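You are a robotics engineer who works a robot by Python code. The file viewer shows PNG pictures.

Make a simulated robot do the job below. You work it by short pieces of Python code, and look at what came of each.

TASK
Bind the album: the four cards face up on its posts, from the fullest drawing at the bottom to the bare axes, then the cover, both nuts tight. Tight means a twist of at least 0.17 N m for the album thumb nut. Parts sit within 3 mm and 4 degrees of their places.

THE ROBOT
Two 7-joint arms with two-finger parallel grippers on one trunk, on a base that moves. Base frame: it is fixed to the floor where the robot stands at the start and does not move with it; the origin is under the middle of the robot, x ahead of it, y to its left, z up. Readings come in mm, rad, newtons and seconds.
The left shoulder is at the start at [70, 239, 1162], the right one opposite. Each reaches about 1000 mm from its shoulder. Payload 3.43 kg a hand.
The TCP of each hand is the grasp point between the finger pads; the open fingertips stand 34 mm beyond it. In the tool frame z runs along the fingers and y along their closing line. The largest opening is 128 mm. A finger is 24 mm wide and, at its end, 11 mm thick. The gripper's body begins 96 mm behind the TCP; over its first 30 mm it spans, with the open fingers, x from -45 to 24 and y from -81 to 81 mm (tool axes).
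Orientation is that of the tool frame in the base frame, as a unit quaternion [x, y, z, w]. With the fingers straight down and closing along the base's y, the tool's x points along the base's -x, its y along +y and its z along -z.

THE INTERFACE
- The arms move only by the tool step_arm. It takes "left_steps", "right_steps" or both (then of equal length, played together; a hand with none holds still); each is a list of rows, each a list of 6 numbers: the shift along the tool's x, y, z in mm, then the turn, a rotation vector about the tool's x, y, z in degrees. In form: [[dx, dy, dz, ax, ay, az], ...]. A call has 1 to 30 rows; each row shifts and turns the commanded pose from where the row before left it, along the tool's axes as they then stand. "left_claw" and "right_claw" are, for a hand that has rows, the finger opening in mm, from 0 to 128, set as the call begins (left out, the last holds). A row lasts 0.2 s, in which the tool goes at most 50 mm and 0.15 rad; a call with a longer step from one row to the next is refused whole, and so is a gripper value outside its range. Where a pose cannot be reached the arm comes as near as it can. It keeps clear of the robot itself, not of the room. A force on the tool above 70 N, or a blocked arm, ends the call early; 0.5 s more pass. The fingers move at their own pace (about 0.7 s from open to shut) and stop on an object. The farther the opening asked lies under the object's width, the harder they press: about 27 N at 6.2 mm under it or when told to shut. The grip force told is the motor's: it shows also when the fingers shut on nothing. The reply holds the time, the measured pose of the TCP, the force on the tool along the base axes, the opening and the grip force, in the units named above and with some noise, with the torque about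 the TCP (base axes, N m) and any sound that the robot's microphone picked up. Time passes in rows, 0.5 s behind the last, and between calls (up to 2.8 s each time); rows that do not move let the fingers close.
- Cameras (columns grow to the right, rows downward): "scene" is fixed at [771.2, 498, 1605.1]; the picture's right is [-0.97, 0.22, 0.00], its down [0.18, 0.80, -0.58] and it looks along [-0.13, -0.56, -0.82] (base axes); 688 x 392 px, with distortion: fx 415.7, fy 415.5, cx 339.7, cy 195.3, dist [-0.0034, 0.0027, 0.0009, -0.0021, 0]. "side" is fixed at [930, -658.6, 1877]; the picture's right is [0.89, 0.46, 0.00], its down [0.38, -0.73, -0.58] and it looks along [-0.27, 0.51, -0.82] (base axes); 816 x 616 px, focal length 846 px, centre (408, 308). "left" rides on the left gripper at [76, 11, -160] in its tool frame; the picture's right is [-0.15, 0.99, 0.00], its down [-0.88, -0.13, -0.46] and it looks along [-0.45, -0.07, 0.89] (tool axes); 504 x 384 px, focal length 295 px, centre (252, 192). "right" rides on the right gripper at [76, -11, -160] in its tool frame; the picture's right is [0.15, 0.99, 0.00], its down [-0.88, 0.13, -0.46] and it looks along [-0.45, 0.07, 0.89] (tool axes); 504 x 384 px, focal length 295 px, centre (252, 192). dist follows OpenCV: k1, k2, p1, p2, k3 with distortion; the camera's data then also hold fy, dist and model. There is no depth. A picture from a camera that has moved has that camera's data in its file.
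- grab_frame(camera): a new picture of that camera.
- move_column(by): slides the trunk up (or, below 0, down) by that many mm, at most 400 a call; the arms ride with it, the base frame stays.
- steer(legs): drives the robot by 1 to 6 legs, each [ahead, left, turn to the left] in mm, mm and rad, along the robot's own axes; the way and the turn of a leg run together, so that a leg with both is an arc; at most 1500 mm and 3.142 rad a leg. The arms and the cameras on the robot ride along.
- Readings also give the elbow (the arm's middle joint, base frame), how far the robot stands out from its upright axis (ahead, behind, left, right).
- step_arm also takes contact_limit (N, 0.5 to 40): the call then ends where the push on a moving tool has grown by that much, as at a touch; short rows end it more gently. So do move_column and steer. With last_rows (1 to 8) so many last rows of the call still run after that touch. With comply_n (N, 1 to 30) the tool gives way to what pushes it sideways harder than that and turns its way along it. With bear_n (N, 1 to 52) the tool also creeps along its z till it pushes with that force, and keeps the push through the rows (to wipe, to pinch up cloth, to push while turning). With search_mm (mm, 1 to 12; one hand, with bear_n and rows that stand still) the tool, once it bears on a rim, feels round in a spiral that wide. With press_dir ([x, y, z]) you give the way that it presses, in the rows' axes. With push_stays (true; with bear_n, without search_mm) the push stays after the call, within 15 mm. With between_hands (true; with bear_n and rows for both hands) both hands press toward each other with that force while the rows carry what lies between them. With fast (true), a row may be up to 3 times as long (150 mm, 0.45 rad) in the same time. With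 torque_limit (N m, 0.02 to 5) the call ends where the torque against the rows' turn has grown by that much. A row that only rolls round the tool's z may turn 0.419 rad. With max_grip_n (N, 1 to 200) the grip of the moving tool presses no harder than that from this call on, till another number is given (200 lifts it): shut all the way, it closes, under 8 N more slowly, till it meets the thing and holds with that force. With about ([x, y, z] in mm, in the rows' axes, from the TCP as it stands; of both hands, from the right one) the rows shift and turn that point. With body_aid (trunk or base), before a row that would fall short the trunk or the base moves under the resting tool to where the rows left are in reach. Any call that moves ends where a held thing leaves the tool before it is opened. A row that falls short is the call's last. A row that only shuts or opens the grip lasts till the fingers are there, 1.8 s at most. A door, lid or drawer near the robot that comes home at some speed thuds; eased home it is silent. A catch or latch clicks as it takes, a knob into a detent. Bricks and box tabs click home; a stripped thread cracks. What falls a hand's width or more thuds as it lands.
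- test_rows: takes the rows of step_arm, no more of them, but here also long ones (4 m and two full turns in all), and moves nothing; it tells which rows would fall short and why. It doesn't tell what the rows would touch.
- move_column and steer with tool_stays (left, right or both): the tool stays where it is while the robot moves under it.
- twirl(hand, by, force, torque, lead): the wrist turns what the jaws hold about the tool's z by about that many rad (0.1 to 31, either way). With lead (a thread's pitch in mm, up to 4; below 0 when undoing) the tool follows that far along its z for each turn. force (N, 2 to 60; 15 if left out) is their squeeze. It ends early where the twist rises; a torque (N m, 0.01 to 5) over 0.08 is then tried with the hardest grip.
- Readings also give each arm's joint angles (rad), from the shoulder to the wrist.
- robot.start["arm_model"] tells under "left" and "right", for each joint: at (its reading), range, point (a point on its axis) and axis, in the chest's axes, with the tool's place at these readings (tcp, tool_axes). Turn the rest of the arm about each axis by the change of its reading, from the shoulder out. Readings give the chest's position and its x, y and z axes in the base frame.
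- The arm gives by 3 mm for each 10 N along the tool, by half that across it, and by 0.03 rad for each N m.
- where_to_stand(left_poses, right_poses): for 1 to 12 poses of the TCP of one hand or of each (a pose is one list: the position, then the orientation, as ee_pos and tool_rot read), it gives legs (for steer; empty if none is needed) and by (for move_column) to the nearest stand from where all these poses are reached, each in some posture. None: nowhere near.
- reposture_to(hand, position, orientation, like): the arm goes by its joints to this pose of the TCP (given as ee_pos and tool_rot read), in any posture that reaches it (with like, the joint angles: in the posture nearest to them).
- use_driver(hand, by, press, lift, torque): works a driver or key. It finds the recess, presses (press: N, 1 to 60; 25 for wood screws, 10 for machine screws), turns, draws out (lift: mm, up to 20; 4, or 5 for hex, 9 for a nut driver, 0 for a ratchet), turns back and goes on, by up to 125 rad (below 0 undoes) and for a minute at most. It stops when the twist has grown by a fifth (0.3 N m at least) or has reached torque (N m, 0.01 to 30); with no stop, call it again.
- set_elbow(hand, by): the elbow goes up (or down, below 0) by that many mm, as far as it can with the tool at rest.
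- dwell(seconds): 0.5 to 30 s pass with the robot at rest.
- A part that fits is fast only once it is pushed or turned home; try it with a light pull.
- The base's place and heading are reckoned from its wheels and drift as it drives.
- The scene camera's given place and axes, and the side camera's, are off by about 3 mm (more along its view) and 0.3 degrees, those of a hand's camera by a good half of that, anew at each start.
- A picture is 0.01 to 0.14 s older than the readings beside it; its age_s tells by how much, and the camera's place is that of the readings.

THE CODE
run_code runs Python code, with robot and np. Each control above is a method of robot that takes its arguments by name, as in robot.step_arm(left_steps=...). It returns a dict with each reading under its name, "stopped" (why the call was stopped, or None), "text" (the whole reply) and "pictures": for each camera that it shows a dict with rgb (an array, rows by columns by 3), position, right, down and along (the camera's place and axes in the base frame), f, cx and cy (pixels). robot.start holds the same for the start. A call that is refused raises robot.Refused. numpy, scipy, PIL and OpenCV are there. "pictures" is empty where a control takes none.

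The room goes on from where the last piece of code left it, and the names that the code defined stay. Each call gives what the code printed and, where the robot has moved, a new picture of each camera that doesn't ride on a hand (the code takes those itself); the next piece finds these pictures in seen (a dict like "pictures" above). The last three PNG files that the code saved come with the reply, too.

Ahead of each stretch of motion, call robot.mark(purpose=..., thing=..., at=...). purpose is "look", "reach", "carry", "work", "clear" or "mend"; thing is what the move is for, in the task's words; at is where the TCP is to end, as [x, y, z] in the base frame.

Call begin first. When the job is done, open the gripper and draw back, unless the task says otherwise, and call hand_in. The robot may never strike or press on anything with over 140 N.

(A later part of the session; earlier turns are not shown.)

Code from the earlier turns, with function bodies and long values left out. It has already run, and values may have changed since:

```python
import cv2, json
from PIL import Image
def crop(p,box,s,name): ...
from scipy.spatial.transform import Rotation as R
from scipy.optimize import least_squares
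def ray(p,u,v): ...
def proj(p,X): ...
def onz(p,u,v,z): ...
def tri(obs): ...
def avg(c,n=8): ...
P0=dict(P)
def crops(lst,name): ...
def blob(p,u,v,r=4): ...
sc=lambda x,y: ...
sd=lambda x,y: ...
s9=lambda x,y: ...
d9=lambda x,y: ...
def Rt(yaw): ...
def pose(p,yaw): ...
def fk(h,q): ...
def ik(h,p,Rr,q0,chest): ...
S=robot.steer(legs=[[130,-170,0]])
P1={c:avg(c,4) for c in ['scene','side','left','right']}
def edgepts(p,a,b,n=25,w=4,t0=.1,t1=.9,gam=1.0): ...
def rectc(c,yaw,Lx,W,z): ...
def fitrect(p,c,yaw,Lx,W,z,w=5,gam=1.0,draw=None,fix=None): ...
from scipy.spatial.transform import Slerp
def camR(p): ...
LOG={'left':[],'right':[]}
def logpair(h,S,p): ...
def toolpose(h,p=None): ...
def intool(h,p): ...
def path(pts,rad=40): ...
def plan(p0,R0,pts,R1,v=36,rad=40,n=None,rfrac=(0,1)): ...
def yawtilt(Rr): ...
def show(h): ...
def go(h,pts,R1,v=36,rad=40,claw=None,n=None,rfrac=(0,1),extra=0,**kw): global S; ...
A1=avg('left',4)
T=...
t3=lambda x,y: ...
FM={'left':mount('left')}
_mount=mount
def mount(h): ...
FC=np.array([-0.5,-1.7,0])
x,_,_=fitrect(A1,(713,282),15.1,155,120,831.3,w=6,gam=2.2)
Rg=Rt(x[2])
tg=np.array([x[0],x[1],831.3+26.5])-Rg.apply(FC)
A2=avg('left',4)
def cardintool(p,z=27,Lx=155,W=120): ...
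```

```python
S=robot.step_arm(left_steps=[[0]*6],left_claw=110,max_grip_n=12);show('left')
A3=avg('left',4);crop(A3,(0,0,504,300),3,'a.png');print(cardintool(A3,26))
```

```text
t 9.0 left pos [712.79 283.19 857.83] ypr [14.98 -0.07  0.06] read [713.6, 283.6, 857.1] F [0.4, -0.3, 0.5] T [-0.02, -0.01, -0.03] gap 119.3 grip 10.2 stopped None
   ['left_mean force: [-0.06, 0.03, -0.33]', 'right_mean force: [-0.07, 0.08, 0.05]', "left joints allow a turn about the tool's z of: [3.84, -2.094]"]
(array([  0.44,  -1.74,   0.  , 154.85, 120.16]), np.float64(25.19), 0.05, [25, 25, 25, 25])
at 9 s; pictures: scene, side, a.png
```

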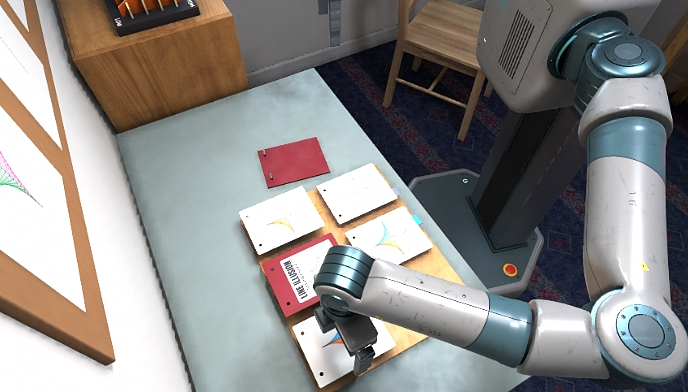

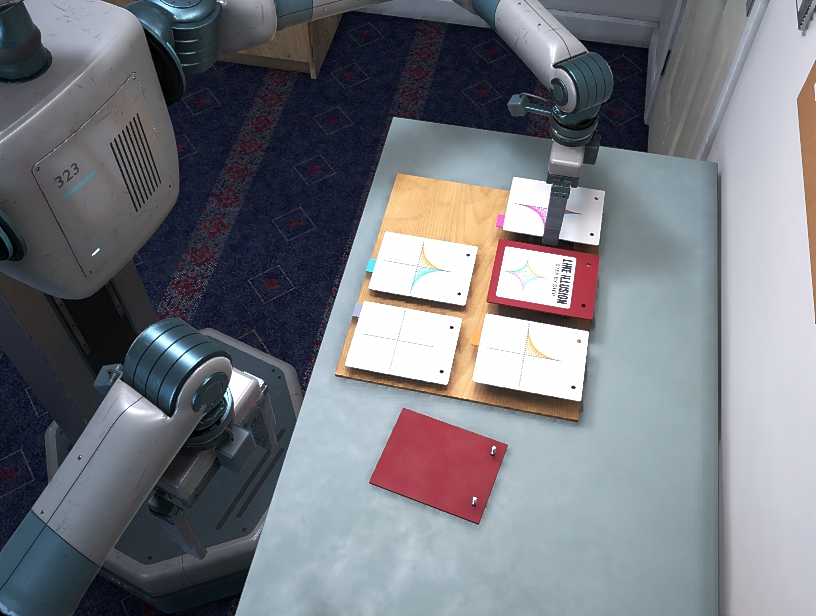

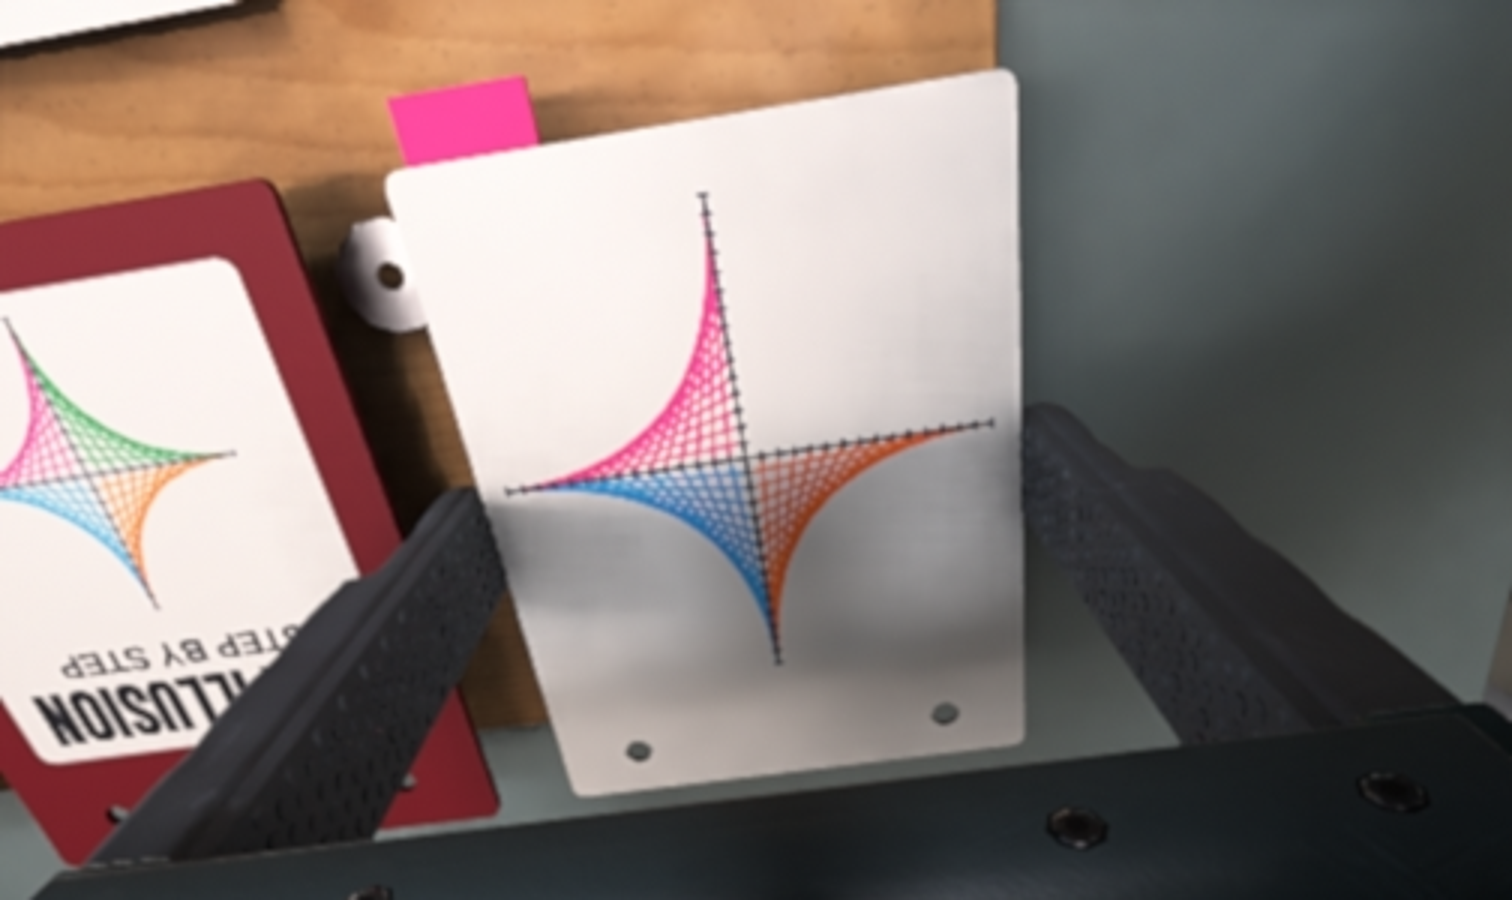

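```python
def Rypr(y,p=0,r=0): return R.from_euler('ZYX',[y,p,r],degrees=True)*R.from_quat([0,1,0,0])
CMD={'left':(np.array([713.6,283.25,857.0]),Rypr(15.03,-.15,.065)),'right':(np.array([587.8,-421.8,1028.7]),Rypr(0,.2,0))}
def show(h):
    x,Rr=toolpose(h)
    print('t',S['t'],h,'cmd',CMD[h][0].round(1),yawtilt(CMD[h][1]),'cam',x.round(1),yawtilt(Rr),'read',S[h+'_ee_pos'],yawtilt(R.from_quat(S[h+'_tool_rot'])),'\n   F',S[h+'_contact_force'],'T',S[h+'_wrist_torque'],'gap',S[h+'_finger_gap'],'grip',S[h+'_gripper_force'],'stopped',S['stopped'])
    ex=[l for l in S['text'].split('\n') if l.split(':')[0] not in robot.start and 'joints allow' not in l]
    if ex:print('  ',ex)
def go(h,pts,R1=None,v=36,rad=40,claw=None,n=None,rfrac=(0,1),extra=0,pre=0,**kw):
    global S
    p0,R0=CMD[h]
    if R1 is None:R1=R0
    rows=[[0]*6]*pre+plan(p0,R0,pts,R1,v,rad,n,rfrac)+[[0]*6]*extra
    a={h+'_steps':rows};a.update(kw)
    if claw is not None:a[h+'_claw']=claw
    S=robot.step_arm(**a);CMD[h]=(np.array(pts[-1],float),R1);show(h);return S
T=intool('left',A3)
print([onz(T,*blob(A3,*t3(*uv),7),25.19).round(2) for uv in [(638,751),(945,713)]])
robot.mark(purpose='carry',thing='card with the fullest drawing',at=[735,-192,822])
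go('left',[(713.6,283.25,897),(704.5,-194.7,897),(704.5,-194.7,848)],Rt(5.5),rad=35,rfrac=(.08,.9),extra=1)
B1=avg('left',4);crop(B1,(0,0,504,300),3,'a.png');print(cardintool(B1,25.2))
crop(B1,(170,220,370,290),8,'b.png')
```

```text
[array([-64.55, -41.72,  25.19]), array([-64.41,  38.23,  25.19])]
t 14.3 left cmd [ 704.5 -194.7  848. ] [5.5 0.  0. ] cam [ 704.2 -194.7  848.6] [ 5.59  0.02 -0.09] read [703.9, -194.8, 847.9] [ 5.5  -0.11 -0.12] 
   F [-0.3, -0.4, -0.5] T [0.01, 0.0, 0.0] gap 119.3 grip 10.2 stopped None
(array([ 4.6000e-01, -1.7200e+00, -3.0000e-02,  1.5490e+02,  1.2009e+02]), np.float64(25.1), 0.05, [25, 21, 25, 25])
at 14 s; pictures: scene, side, a.png, b.png
```

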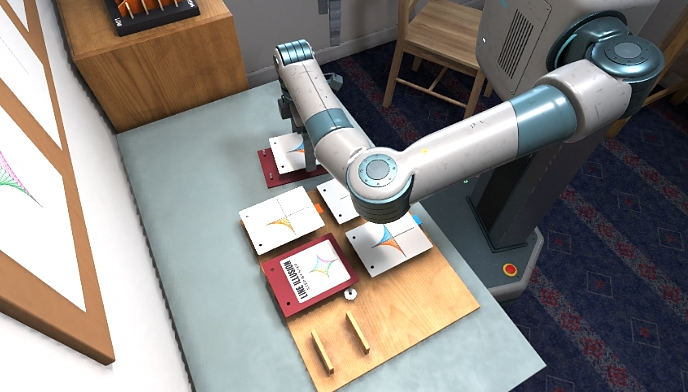

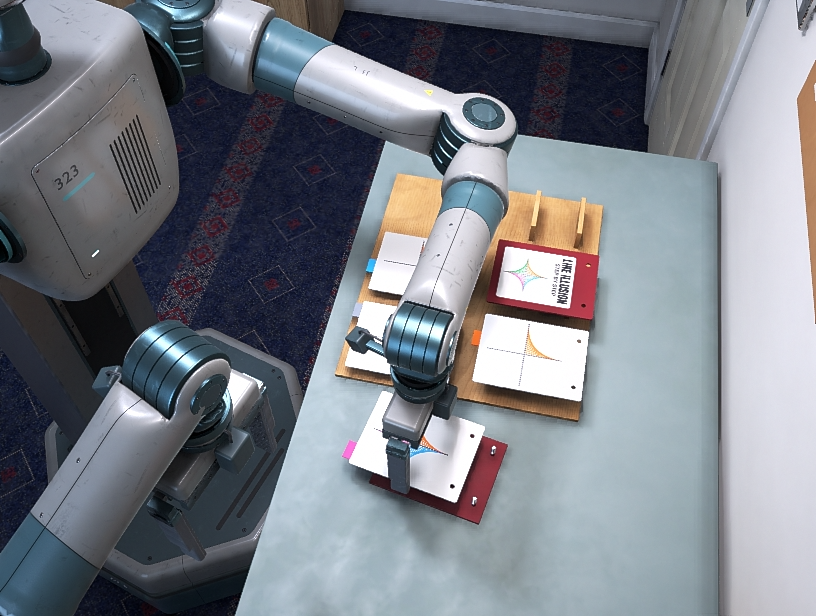

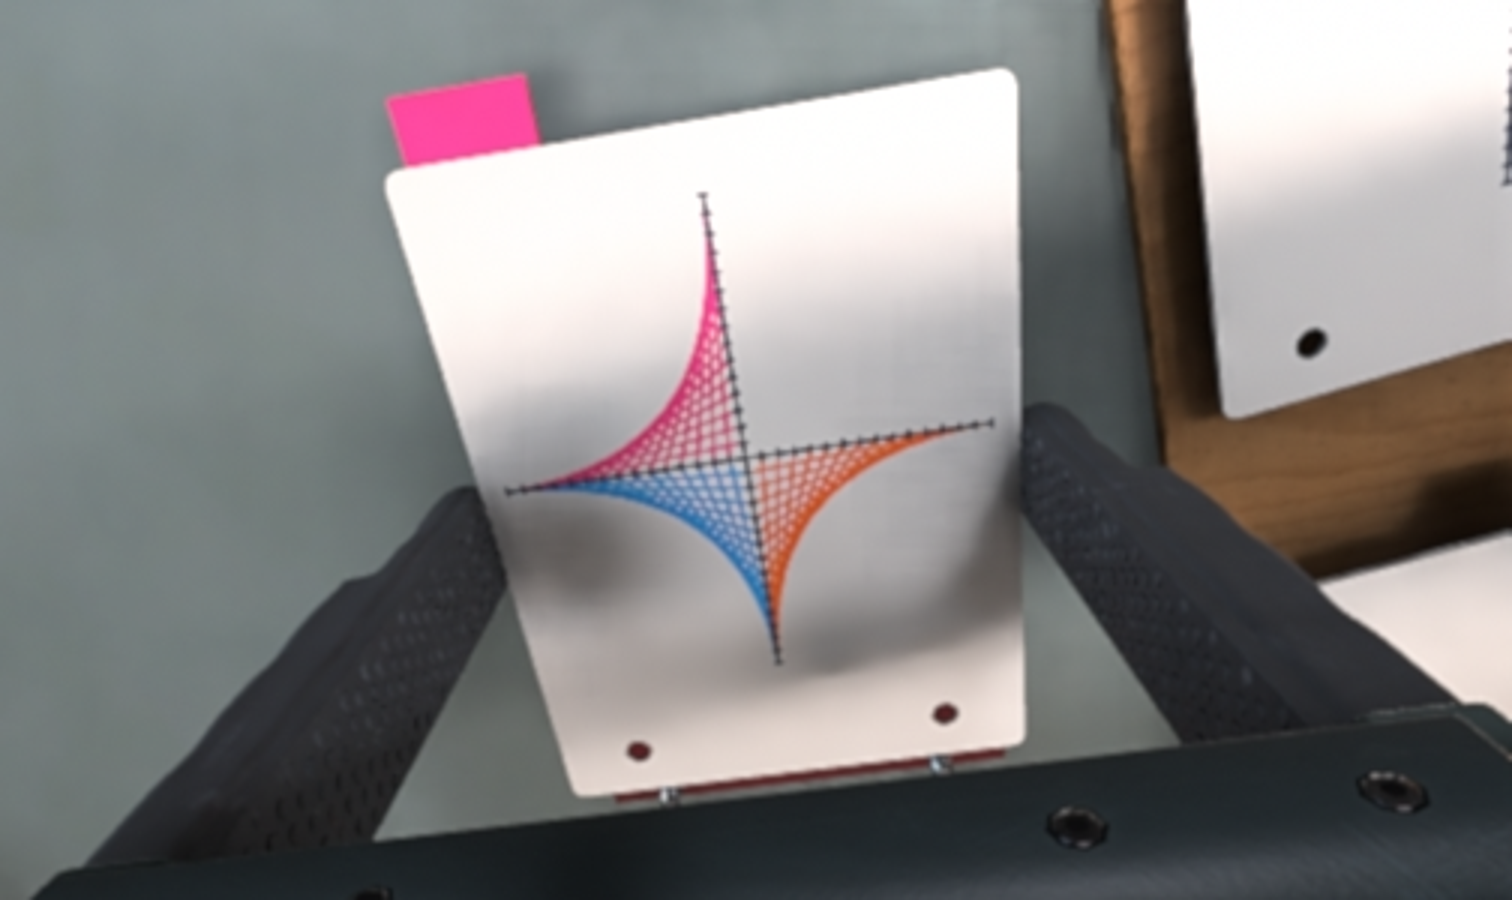

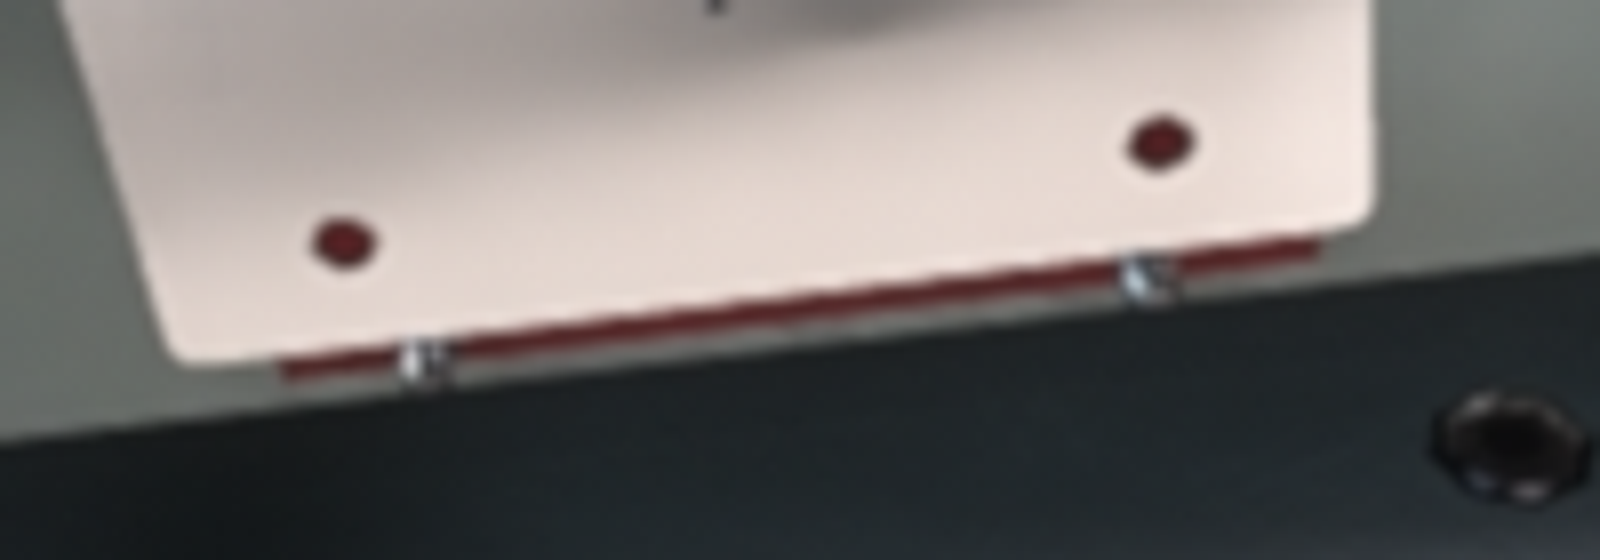

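```python
SB1=avg('side',10);CB1=avg('scene',10);B1=avg('left',10)
def cropsn(lst,name,mode=Image.LANCZOS,gain=1):
    ims=[]
    for p,box,s in lst:
        im=Image.fromarray(np.clip(p['rgb']*float(gain),0,255).astype(np.uint8)).crop(box); ims.append(im.resize((int(im.width*s),int(im.height*s)),mode))
    o=Image.new('RGB',(sum(i.width for i in ims),max(i.height for i in ims)));x=0
    for i in ims:o.paste(i,(x,0));x+=i.width
    o.save(name)
cropsn([(P0['side'],(483,438,503,464),20),(P0['side'],(464,488,484,514),20),(SB1,(483,438,503,464),20),(SB1,(464,488,484,514),20)],'a.png')
cropsn([(B1,(200,252,240,277),20),(B1,(300,240,340,265),20)],'b.png',gain=1.3)
cropsn([(CB1,(250,125,330,195),10),(CB1,(300,260,380,330),10)],'c.png')
```

```text
at 14 s; pictures: a.png, b.png, c.png
```

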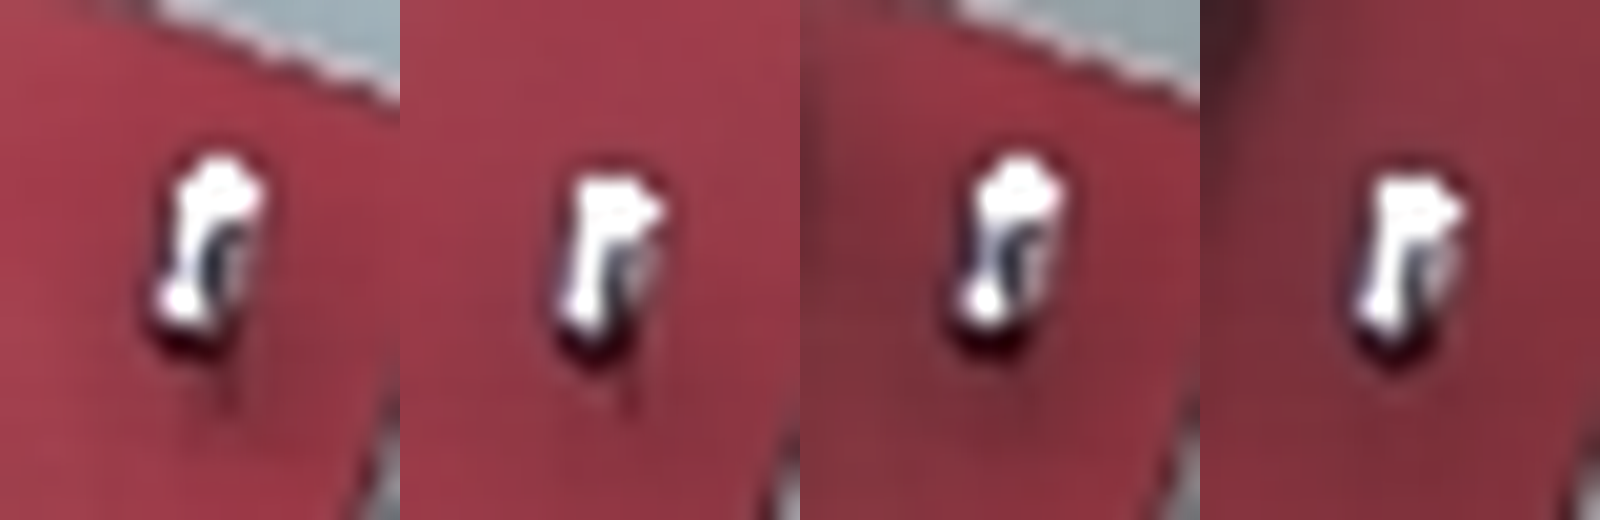

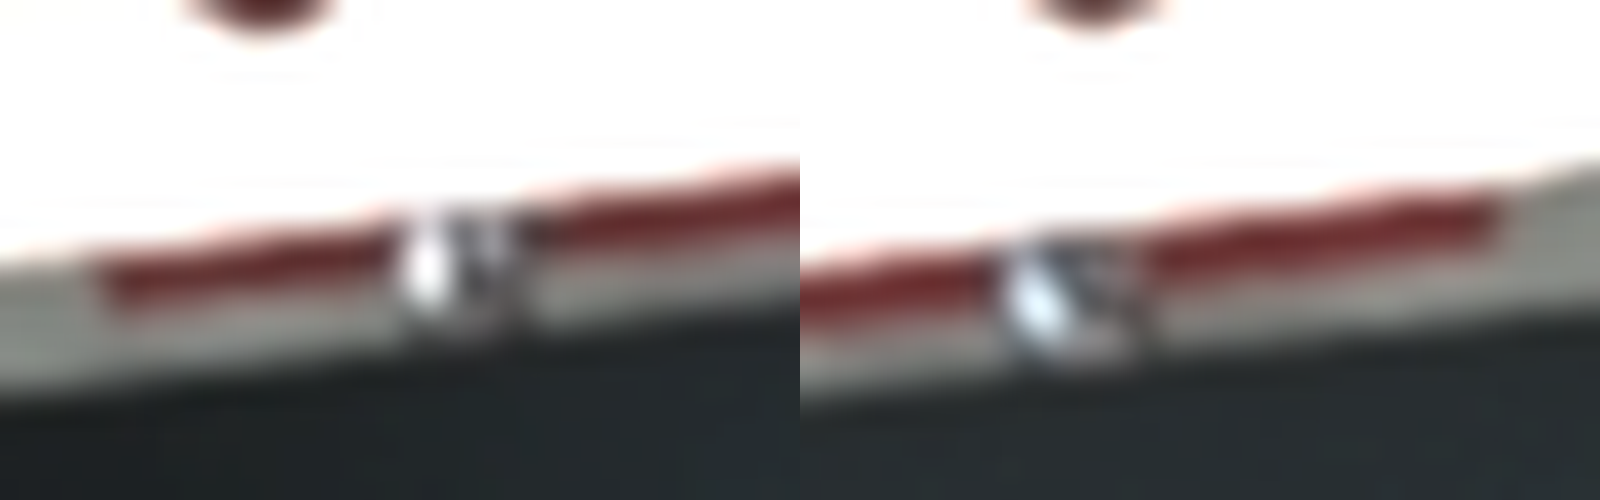

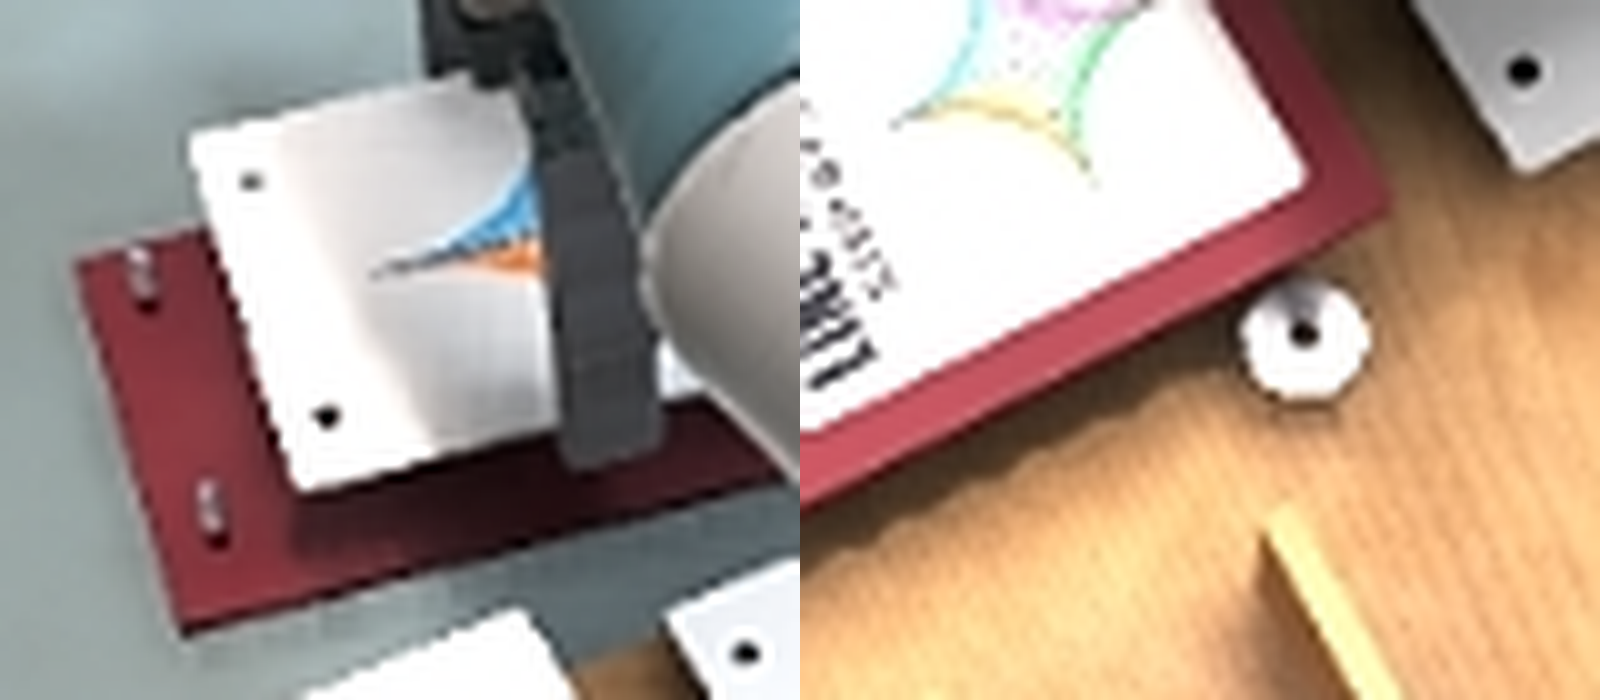

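```python
def corr(p,d):
    q=dict(p);q['position']=np.array(p['position'])+d[:3];M=R.from_rotvec(np.radians(d[3:6])).as_matrix()@camR(p)
    q['right'],q['down'],q['along']=M.T;return q
def o2w(o,l):
    c,s=np.cos(np.radians(o[3])),np.sin(np.radians(o[3]));l=np.array(l,float)
    return np.array(o[:3])+l@np.array([[c,s,0],[-s,c,0],[0,0,1]])
def hole(p,X,rr=3.5,r=None):
    uv=proj(p,X);rp=rr*p['f']/np.linalg.norm(X-p['position']);r=r or int(np.ceil(rp+2.5))
    u,v=blob(p,*uv,r+1);return np.array(blob(p,u,v,r))
OBJ={'pink':[713.5,282,831.3,15.05],'cover':[750.8,141.5,832.5,15.05],'orange':[788.8,1.8,831.3,15.05],'blue':[568,92.3,806.3,15.05],'axes':[605.5,-47.9,806.3,15.05],'base':[737.3,-194,786,5.5],'held':[704,-196.4,823,5.5]}
CAM={'side':P0['side'],'scene':P0['scene'],'L0':P0['left'],'L1':P1['left'],'A1':A1,'B1':B1}
SIG={'side':(4,.3),'scene':(4,.3),'L0':(4,.3),'L1':(.8,.15),'A1':(.8,.15),'B1':(.8,.15)}
# (cam, picture, object, holes, edges[(i,t0,t1)])
F=[(i,.08,.92) for i in range(4)]
VIS=[]
for k in ['pink','orange','blue','axes']:
    VIS+=[('side',P0['side'],k,[0,1],F),('scene',P0['scene'],k,[0,1],F)]
VIS+=[('side',P0['side'],'cover',[],[(0,.4,.92),F[1],F[2]]),('scene',P0['scene'],'cover',[],[F[2]]),
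('side',P0['side'],'base',[],[F[1],F[2]]),('scene',P0['scene'],'base',[],[F[0],F[2],F[3]]),
('side',SB1,'held',[0,1],[F[0],(1,.05,.3),(2,.1,.6),(3,.08,.3),(3,.65,.92)]),('scene',CB1,'held',[0,1],[F[0],(1,.05,.35),(3,.6,.92)]),
('L1',P1['left'],'orange',[0,1],F),('L1',P1['left'],'axes',[0,1],[F[0],F[1],F[3]]),('L1',P1['left'],'blue',[0,1],[F[0],F[1],F[3]]),('L1',P1['left'],'pink',[1],[(0,.2,.9),F[2],(3,.08,.7)]),
('L1',P1['left'],'cover',[],[(0,.05,.5),(1,.6,.9),F[2],F[3]]),('L1',P1['left'],'base',[],[(0,.88,.97),F[2],(3,.05,.6)]),
('L0',P0['left'],'blue',[1],[(0,.2,.9),F[1],F[2],(3,.05,.55)]),('L0',P0['left'],'pink',[1],[F[2],(3,.2,.8),(1,.05,.8)]),
('A1',A1,'pink',[0,1],F),('A1',A1,'cover',[],[(0,.65,.95),(1,.03,.3),(1,.55,.95),(2,.05,.7)]),
('B1',B1,'held',[0,1],F),('B1',B1,'axes',[0],[(0,.05,.5),(3,.4,.95)]),('B1',B1,'orange',[],[(2,.5,.8)]),('B1',B1,'base',[],[(0,.25,.75)])]
D={k:np.zeros(7) for k in CAM};D['L0'][:3]=(0,-1,0)
SZ=np.array([160,126,160,126.,65])
def size(k,SZ): return (SZ[0],SZ[1]) if k=='cover' else (SZ[2],SZ[3]) if k=='base' else (155,120)
def corners(k,o,SZ):
    a,b=size(k,SZ);return o2w(o,[[a/2,-b/2,0],[a/2,b/2,0],[-a/2,b/2,0],[-a/2,-b/2,0]])
def collect(w,edges=True):
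    ob=[]
    for c,p,k,hs,es in VIS:
        q=corr(CAM[c],D[c]);q['rgb']=p['rgb']
        for i in hs: ob.append(('h',c,k,i,hole(q,o2w(OBJ[k],[65,(-40,40)[i],0]))))
        cs=corners(k,OBJ[k],SZ)
        if edges:
          for i,t0,t1 in es:
            a,b=cs[i],cs[(i+1)%4]
            e=edgepts(q,proj(q,a+(b-a)*t0),proj(q,a+(b-a)*t1),n=max(3,int(20*(t1-t0))),w=w,t0=0,t1=1,gam=2.2 if c not in('side','scene') else 1.0)
            if len(e):ob.append(('e',c,k,i,e))
    return ob
def unpack(x):
    n=7*len(CAM);return dict(zip(CAM,x[:n].reshape(-1,7))),dict(zip(OBJ,x[n:n+4*len(OBJ)].reshape(-1,4))),x[-5:]
def resid(x,ob,verbose=False):
    d,o,sz=unpack(x);cq={c:corr(CAM[c],d[c]) for c in CAM};r=[]
    for t,c,k,i,m in ob:
        q=cq[c]
        if t=='h':
            e=proj(q,o2w(o[k],[sz[4],(-40,40)[i],-.3]))-m;r+=list(e/.15)
        else:
            cs=proj(q,corners(k,o[k],sz));a,b=cs[i],cs[(i+1)%4];n=np.array([a[1]-b[1],b[0]-a[0]]);n/=np.linalg.norm(n)
            if n@(a-cs.mean(0))<0:n=-n
            e=(m-a)@n-(d[c][6] if k not in('cover','base') else 0);r+=list(e/.4)
        if verbose and (t=='h' or abs(np.median(e))>.2 or k in('base','cover')):print(t,c,k,i,e.round(2) if t=='h' else np.median(e).round(2))
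    for c in CAM:r+=list(d[c][:3]/SIG[c][0])+list(d[c][3:6]/SIG[c][1])+[d[c][6]]
    r+=[(o['pink'][2]-o['orange'][2])*10,(o['blue'][2]-o['axes'][2])*10]+list((sz-[160,126,160,126,65])/3)
    return np.array(r)
def solve(ob):
    global D,OBJ,SZ
    x=np.r_[np.concatenate([D[c] for c in CAM]),np.concatenate([OBJ[k] for k in OBJ]),SZ]
    s=least_squares(resid,x,args=(ob,),loss='soft_l1',max_nfev=40);D,OBJ,SZ=unpack(s.x);return s.x
D['side'][2]=-5.5;D['scene'][2]=-5.5;D['side'][1]=2;D['scene'][1]=2
for w in (4,2,1.5):
    ob=collect(w);x=solve(ob)
resid(x,ob,True)
for c in D:print(c,D[c].round(2))
for k in OBJ:print(k,OBJ[k].round(2))
print(SZ)
```

```text
h side pink 0 [0.14 0.14]
h side pink 1 [0.26 0.19]
e side pink 3 0.23
h scene pink 0 [ 3.52 -3.41]
h scene pink 1 [ 5.38 -3.13]
h side orange 0 [0.1  0.19]
h side orange 1 [-0.08  0.08]
e side orange 2 -0.25
h scene orange 0 [ 2.89 -7.13]
h scene orange 1 [ 3.53 -2.61]
e scene orange 2 0.22
e scene orange 3 0.22
h side blue 0 [0.16 0.27]
h side blue 1 [0.09 0.09]
h scene blue 0 [ 4.52 -4.21]
h scene blue 1 [ 4.57 -3.07]
h side axes 0 [0.03 0.29]
h side axes 1 [0.11 0.21]
h scene axes 0 [ 1.86 -3.56]
h scene axes 1 [ 3.55 -2.15]
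e side cover 0 0.08
e side cover 1 0.28
e side cover 2 -0.25
e scene cover 2 -0.01
e side base 1 0.0
e side base 2 0.1
e scene base 0 0.09
e scene base 2 0.15
e scene base 3 0.07
h side held 0 [0.27 0.21]
h side held 1 [0.29 0.01]
e side held 1 -0.21
h scene held 0 [ 3.57 -6.75]
h scene held 1 [ 2.9 -1.3]
e scene held 0 -0.21
h L1 orange 0 [-3.71 -4.86]
h L1 orange 1 [-1.4 -2.3]
h L1 axes 0 [0.21 0.14]
h L1 axes 1 [0.1  0.15]
h L1 blue 0 [0.02 0.23]
h L1 blue 1 [-0.    0.02]
h L1 pink 1 [-0.1   0.17]
e L1 pink 2 -0.26
e L1 cover 0 -0.13
e L1 cover 1 -0.27
e L1 cover 2 0.73
e L1 cover 3 -0.02
e L1 base 0 0.93
e L1 base 2 -0.16
e L1 base 3 -0.04
h L0 blue 1 [0.13 0.14]
h L0 pink 1 [-2.89 -5.04]
h A1 pink 0 [ 0.15 -0.06]
h A1 pink 1 [0.01 0.04]
e A1 cover 0 -0.04
e A1 cover 1 -0.34
e A1 cover 1 -0.03
e A1 cover 2 -0.02
h B1 held 0 [ 0.27 -0.16]
h B1 held 1 [-0.18  0.03]
h B1 axes 0 [-0.01  0.09]
e B1 base 0 -0.14
side [ 3.95  1.73  4.75 -0.2   0.14  0.06  0.26]
scene [-2.45  3.13  4.87  0.31 -0.11  0.17  0.08]
L0 [ 5.35 -0.93  1.67  0.2   0.63 -0.01  0.13]
L1 [ 0.65  0.11  0.27  0.08  0.1  -0.08  0.17]
A1 [-0.33 -0.17 -0.29  0.04 -0.06 -0.02  0.24]
B1 [-0.4  -0.07 -0.32  0.13 -0.19 -0.03  0.44]
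pink [713.22 281.89 831.37  15.05]
cover [750.94 142.1  832.31  15.11]
orange [788.71   2.27 831.44  15.22]
blue [567.48  92.58 807.41  15.17]
axes [605.16 -47.2  807.39  15.12]
base [ 735.94 -192.98  781.38    5.47]
held [ 704.4  -196.23  822.7     5.58]
[161.32785569 126.02246747 161.56024538 131.84162268  65.3275956 ]
at 14 s; pictures: none, as the robot has not moved
```

```python
from scipy.special import erf
def hole(p,X,rr=3.3,search=3,full=False):
    X=np.array(X,float);uv=proj(p,X);J=np.stack([proj(p,X+[1,0,0])-uv,proj(p,X+[0,1,0])-uv],1);Ji=np.linalg.inv(J)
    g=p['rgb'].astype(float);rp=rr*np.sqrt(abs(np.linalg.det(J)))
    dog=np.linalg.norm(cv2.GaussianBlur(g,(0,0),max(.6,rp/2))-cv2.medianBlur(p['rgb'],2*int(rp*1.8+1)+1),axis=2)
    ui,vi=np.round(uv).astype(int);w=dog[vi-search:vi+search+1,ui-search:ui+search+1];j=np.unravel_index(w.argmax(),w.shape)
    c=np.array([ui-search+j[1],vi-search+j[0]],float)
    for it in range(2):
        r=int(rp*2+4);ui,vi=np.round(c).astype(int);yy,xx=np.mgrid[vi-r:vi+r+1,ui-r:ui+r+1];Q=np.stack([xx.ravel(),yy.ravel()],1)
        Q=Q[(np.linalg.norm((Q-c)@Ji.T,axis=1)<max(rr*2,rr+2.2*rr/rp))&(Q[:,0]>=0)&(Q[:,1]>=0)&(Q[:,0]<g.shape[1])&(Q[:,1]<g.shape[0])];I=g[Q[:,1],Q[:,0]]
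        def f(x):
            d=np.linalg.norm((Q-x[:2])@Ji.T,axis=1);m=.5-.5*erf((d-x[2])*rp/rr/x[3])
            A=np.c_[np.ones(len(Q)),m,(Q-c)*(1-m)[:,None]*(rp>3)];return np.r_[(A@np.linalg.lstsq(A,I,rcond=None)[0]-I).ravel(),10*(x[2]-rr),30*(x[3]-1)]
        s=least_squares(f,[c[0],c[1],rr,1.]);c=s.x[:2]
    return s.x if full else c
_resid=resid
POST=[('side',1,1,(483+220/20-.5,438+192/20-.5)),('side',0,1,(464+216/20-.5,488+208/20-.5)),('side',1,0,(483+193/20-.5,438+322/20-.5)),('side',0,0,(464+195/20-.5,488+335/20-.5)),
('scene',0,1,(250+141/10-.5,125+256/10-.5)),('scene',0,0,(250+147/10-.5,125+302/10-.5)),('scene',1,1,(250+208/10-.5,125+488/10-.5)),('scene',1,0,(250+218/10-.5,125+540/10-.5)),
('B1',0,1,(200+465/20-.5,252+290/20-.5)),('B1',1,1,(300+280/20-.5,240+318/20-.5))]
PP=np.array([65.,21.])
def unpack(x):
    n=7*len(CAM);return dict(zip(CAM,x[:n].reshape(-1,7))),dict(zip(OBJ,x[n:n+4*len(OBJ)].reshape(-1,4))),x[n+4*len(OBJ):]
def resid(x,ob,verbose=False):
    r=list(_resid(x[:-2],ob,verbose));d,o,sz=unpack(x)
    for c,i,top,uv in POST:
        e=proj(corr(CAM[c],d[c]),o2w(o['base'],[sz[5],(-40,40)[i],top*sz[6]]))-uv;r+=list(e/np.array([.3,.5]))
        if verbose:print('post',c,i,top,e.round(2))
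    return np.r_[r,(sz[0]-sz[2]),(sz[1]-sz[3])]
SZ=np.array([161,126,161,126,65,65,21.]);OBJ['base']=np.array([737.3,-194,786,5.5])
for w in (2,1.5):
    ob=collect(w);x=solve(ob)
resid(x,ob,True)
for c in D:print(c,D[c].round(2))
for k in OBJ:print(k,OBJ[k].round(2))
print(SZ)
```

```text
h side pink 0 [-0.    0.06]
h side pink 1 [0.09 0.08]
e side pink 2 -0.21
e side pink 3 0.26
h scene pink 0 [-0.1   0.05]
h scene pink 1 [ 0.02 -0.02]
h side orange 0 [-0.02  0.2 ]
h side orange 1 [-0.13  0.17]
h scene orange 0 [0.03 0.1 ]
h scene orange 1 [ 0.11 -0.03]
h side blue 0 [0.09 0.15]
h side blue 1 [0.08 0.05]
h scene blue 0 [0.05 0.01]
h scene blue 1 [ 0.07 -0.13]
h side axes 0 [0.02 0.18]
h side axes 1 [0.05 0.12]
h scene axes 0 [-0.03 -0.07]
h scene axes 1 [ 0.13 -0.02]
e side cover 0 0.03
e side cover 1 0.27
e side cover 2 -0.21
e scene cover 2 -0.05
e side base 1 -0.0
e side base 2 -0.02
e scene base 0 0.08
e scene base 2 -0.03
e scene base 3 0.01
h side held 0 [0.11 0.07]
h side held 1 [ 0.13 -0.06]
e side held 1 -0.29
e side held 3 0.25
h scene held 0 [0.08 0.01]
h scene held 1 [-0.08 -0.  ]
h L1 orange 0 [ 0.22 -0.08]
h L1 orange 1 [ 0.04 -0.07]
h L1 axes 0 [-0.01 -0.06]
h L1 axes 1 [-0.03 -0.04]
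h L1 blue 0 [-0.09  0.07]
h L1 blue 1 [ 0.01 -0.07]
h L1 pink 1 [-0.28  0.14]
e L1 cover 0 -0.05
e L1 cover 1 -0.25
e L1 cover 2 0.65
e L1 cover 3 -0.02
e L1 base 0 -0.06
e L1 base 2 0.06
e L1 base 3 0.02
h L0 blue 1 [0.09 0.04]
h L0 pink 1 [-0.04 -0.04]
h A1 pink 0 [ 0.07 -0.1 ]
h A1 pink 1 [ 0.05 -0.04]
e A1 cover 0 -0.08
e A1 cover 1 -0.36
e A1 cover 1 -0.02
e A1 cover 2 -0.03
h B1 held 0 [ 0.1  -0.17]
h B1 held 1 [-0.13 -0.03]
h B1 axes 0 [-0.06  0.04]
e B1 base 0 -0.12
post side 1 1 [-0.32  1.1 ]
post side 0 1 [-0.24  0.94]
post side 1 0 [-0.1   1.01]
post side 0 0 [-0.08  0.48]
post scene 0 1 [-0.27  0.2 ]
post scene 0 0 [0.3  0.84]
post scene 1 1 [0.01 0.51]
post scene 1 0 [0.11 0.4 ]
post B1 0 1 [0.44 0.35]
post B1 1 1 [0.1  0.37]
side [ 4.35  1.65  4.26 -0.19  0.21  0.01  0.25]
scene [0.8  3.69 5.37 0.3  0.11 0.17 0.13]
L0 [ 1.4  -0.37  1.04  0.11  0.09  0.01  0.22]
L1 [ 0.53 -0.14  0.33  0.11  0.08 -0.01  0.17]
A1 [-0.37  0.03 -0.51  0.03 -0.06 -0.02  0.17]
B1 [-0.34 -0.05 -0.16  0.19 -0.09 -0.08  0.28]
pink [713.15 282.05 831.35  15.05]
cover [750.9  142.26 832.19  15.14]
orange [788.64   2.28 831.47  15.1 ]
blue [567.39  92.59 807.89  15.11]
axes [605.09 -47.14 807.88  15.09]
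base [ 736.02 -192.21  785.34    5.48]
held [ 704.05 -196.1   822.98    5.51]
[161.31999737 126.13112729 161.50262675 126.71997225  65.12510527
  65.00665413  20.55433204]
at 14 s; pictures: none, as the robot has not moved
```

```python
CQ={c:corr(CAM[c],D[c]) for c in CAM}
for i in (0,1):
    for top in (1,0):
        print(i,top,tri([(CQ[c],uv) for c,j,t,uv in POST if j==i and t==top]),tri([(CQ[c],uv) for c,j,t,uv in POST if j==i and t==top and c!='B1']))
u=np.array([np.cos(np.radians(5.5)),np.sin(np.radians(5.5)),0]);v=np.array([-u[1],u[0],0])
for t,c,k,i,m in ob:
    if k in('base',):
        print(c,i,[np.median([(onz(CQ[c],*q,z)-OBJ['base'][:3])@(u if i%2==0 else v) for q in m]).round(2) for z in (785.3,788)],len(m))
for uv in [(200+108/20-.5,252+322/20-.5),(300+705/20-.5,240+250/20-.5)]:
    print([[((onz(CQ['B1'],*uv,z)-OBJ['base'][:3])@a).round(2) for a in(u,v)] for z in (785.3,788)])
cropsn([(P0['side'],(360,400,520,530),9)],'a.png')
cropsn([(P1['left'],(30,100,180,225),9)],'b.png')
```

```text
0 1 (array([ 803.9023971 , -225.49341704,  806.76203096]), [0.8, 0.1, 0.7]) (array([ 804.08472738, -225.04640472,  807.24736978]), [0.3, 0.3])
0 0 (array([ 804.7708243 , -226.27836589,  788.24469551]), [0.1, 0.1]) (array([ 804.7708243 , -226.27836589,  788.24469551]), [0.1, 0.1])
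1 1 (array([ 796.43880884, -146.04761461,  807.31251861]), [0.9, 0.5, 1.0]) (array([ 796.78870227, -145.68063689,  808.46256671]), [0.1, 0.1])
1 0 (array([ 796.81503144, -145.7408667 ,  787.57751722]), [0.1, 0.1]) (array([ 796.81503144, -145.7408667 ,  787.57751722]), [0.1, 0.1])
side 1 [np.float64(63.38), np.float64(62.04)] 16
side 2 [np.float64(-80.72), np.float64(-80.14)] 16
scene 0 [np.float64(80.95), np.float64(81.02)] 16
scene 2 [np.float64(-80.67), np.float64(-80.07)] 16
scene 3 [np.float64(-63.43), np.float64(-60.98)] 16
L1 0 [np.float64(80.68), np.float64(79.38)] 3
L1 2 [np.float64(-80.81), np.float64(-81.04)] 16
L1 3 [np.float64(-63.41), np.float64(-61.32)] 10
B1 0 [np.float64(80.64), np.float64(78.36)] 10
[[np.float64(81.41), np.float64(-63.24)], [np.float64(79.13), np.float64(-62.34)]]
[[np.float64(80.99), np.float64(63.04)], [np.float64(78.71), np.float64(62.42)]]
at 14 s; pictures: a.png, b.png
```

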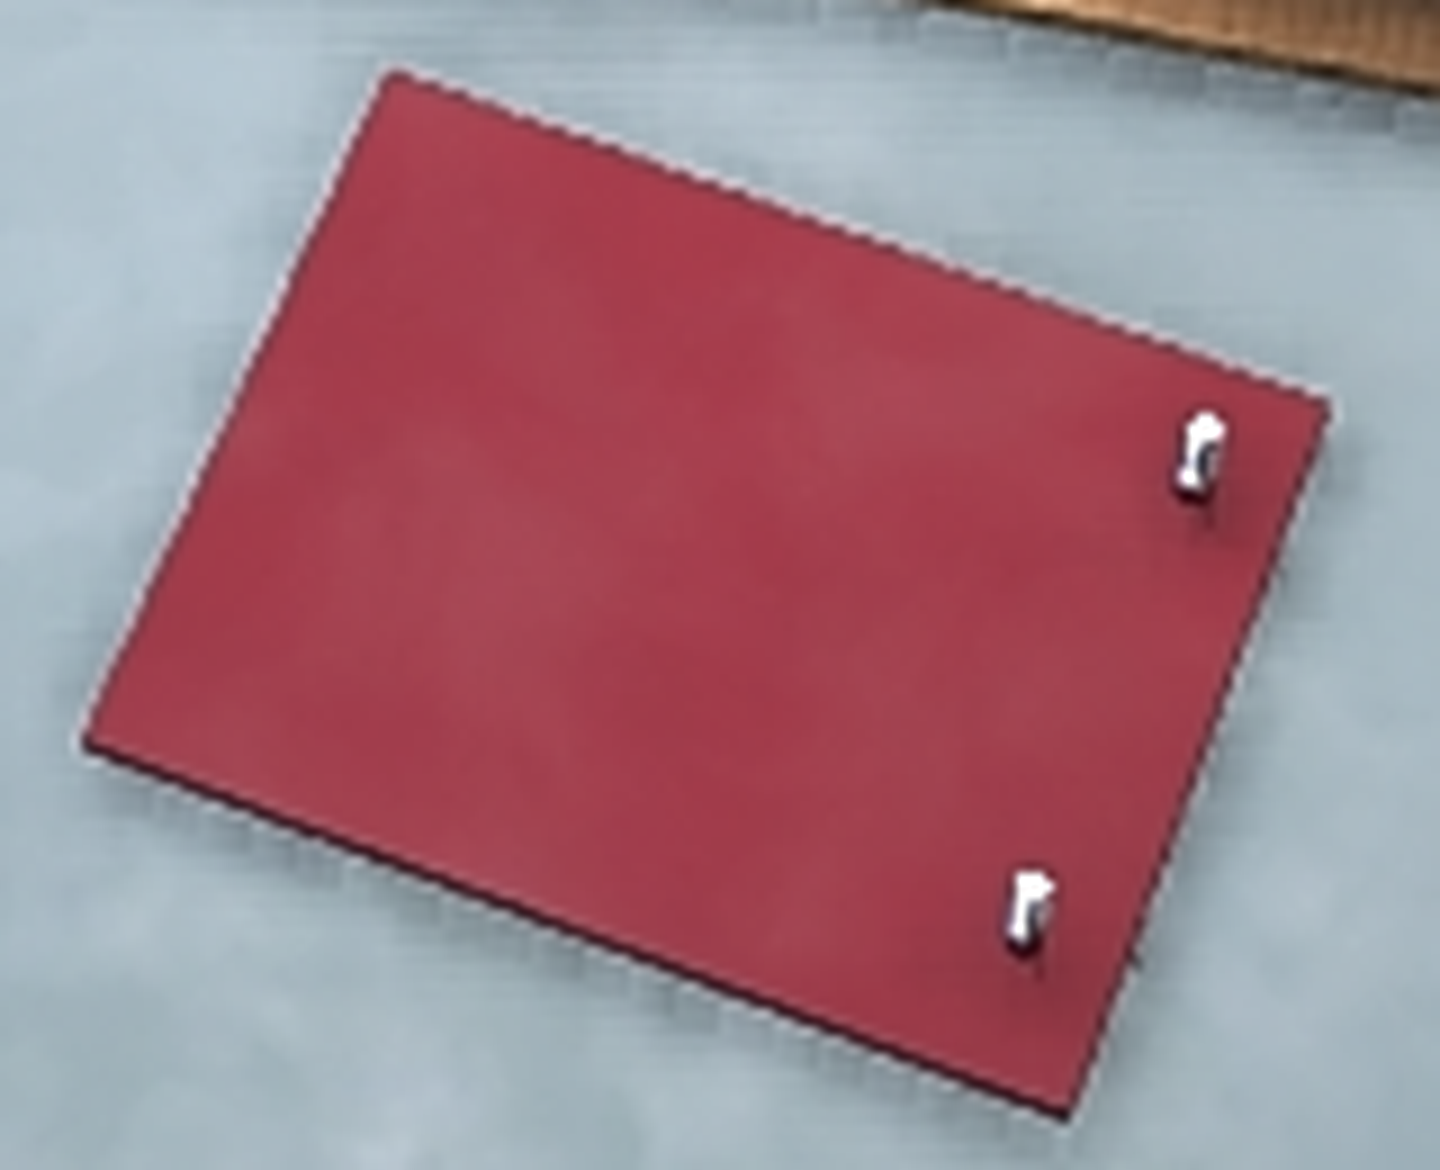

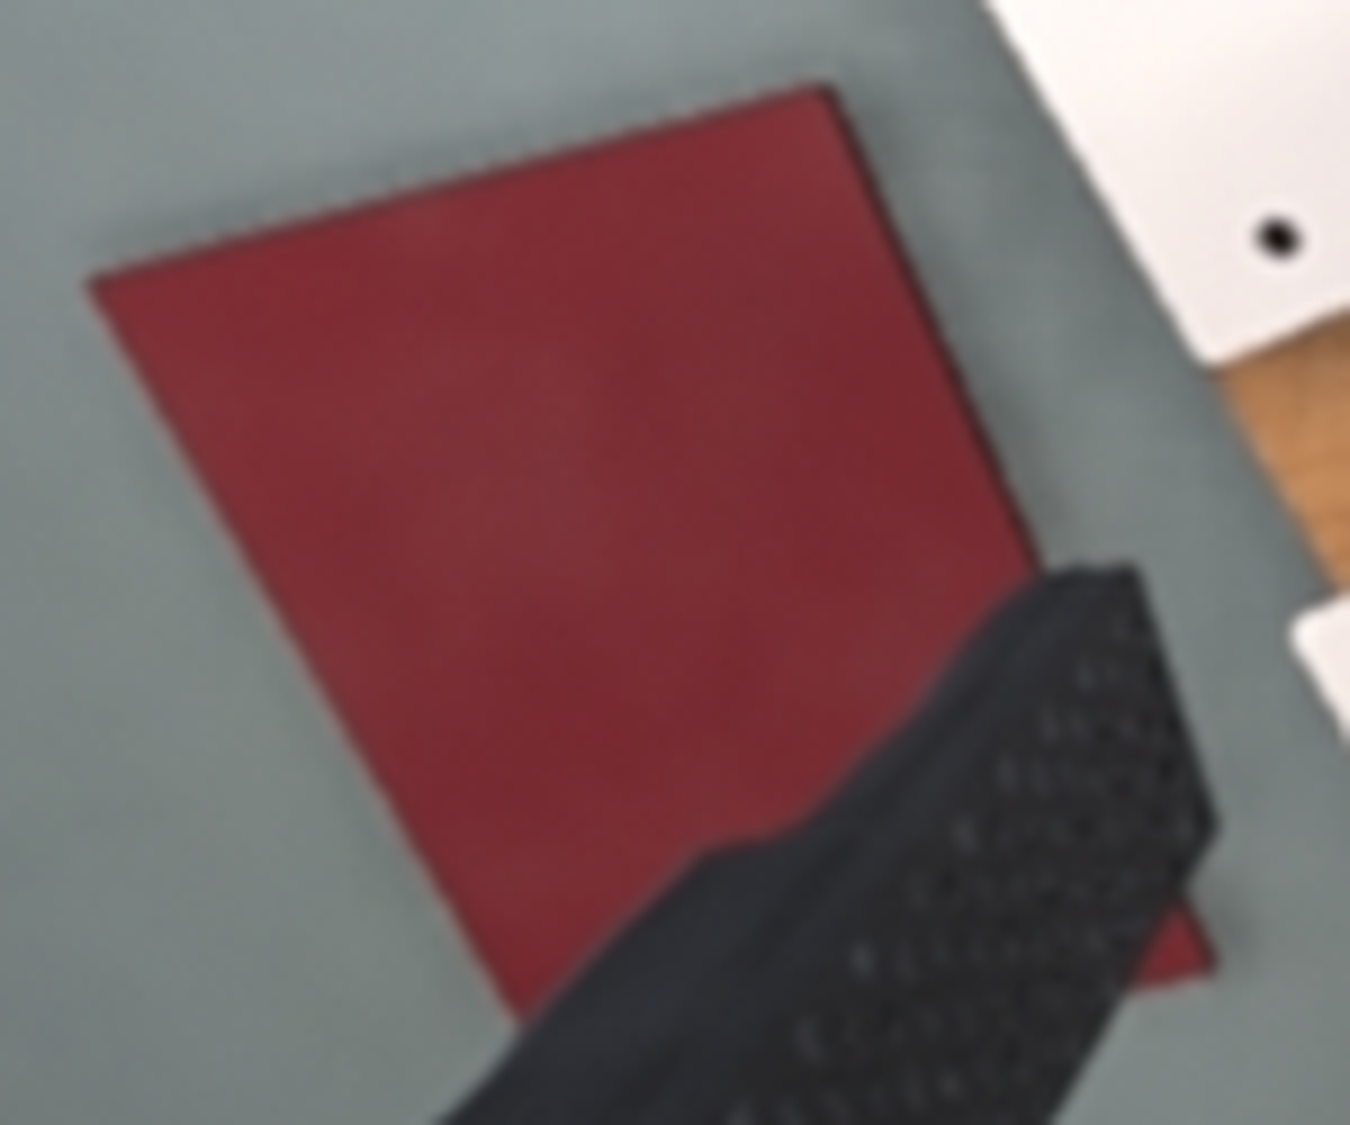

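```python
PM=np.array([800.6,-185.9]);PYAW=5.48
def cpic(c,n=6):
    p=avg(c,n);q=dict(CQ[c]);q['rgb']=p['rgb'];return q
def heldpose(o0,k='held',sd=None,sn=None):
    sd=sd or cpic('side');sn=sn or cpic('scene');o=np.array(o0,float)
    Xs=[]
    for i in(0,1):
        X=o2w(o,[65.1,(-40,40)[i],-.3]);a,b=hole(sd,X,search=2),hole(sn,X,search=2)
        Y,e=tri([(sd,a+[.08,.05]),(sn,b)]);Z=onz(sd,*(a+[.08,.05]),Y[2]);Xs.append((Y+Z)/2);print(' hole',i,Y.round(2),e)
    m=(Xs[0]+Xs[1])/2;d=Xs[1]-Xs[0]
    print(' mid',m.round(2),'off',(m[:2]-PM).round(2),'yaw',np.degrees(np.arctan2(-d[0],d[1])).round(2),'d',np.linalg.norm(d).round(2))
    return m,sd,sn
go('left',[(736.25,-190.75,837)],Rt(5.48),v=12,extra=1)
m,sd_,sn_=heldpose([735.8,-192.15,812,5.48])
B2=avg('left',6);print(cardintool(B2,25.2))
cropsn([(B2,(190,220,350,280),10)],'a.png')
cropsn([(sd_,(450,420,520,530),8),(sn_,(250,125,330,195),10)],'b.png')
```

```text
t 15.5 left cmd [ 736.2 -190.8  837. ] [5.48 0.   0.  ] cam [ 737.5 -190.1  837.3] [ 5.74  0.02 -0.16] read [735.8, -190.0, 838.2] [ 5.5  -0.11 -0.12] 
   F [0.3, 0.1, 1.6] T [0.01, -0.02, 0.0] gap 119.3 grip 10.6 stopped None
 hole 0 [ 803.78 -224.14  813.24] [0.1, 0.1]
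 hole 1 [ 796.18 -145.09  812.91] [0.2, 0.2]
 mid [ 799.89 -184.62  813.08] off [-0.71  1.28] yaw 5.53 d 79.42
(array([ 5.2000e-01, -1.7000e+00, -6.0000e-02,  1.5487e+02,  1.2013e+02]), np.float64(25.08), 0.05, [25, 20, 25, 25])
at 15 s; pictures: scene, side, a.png, b.png
```

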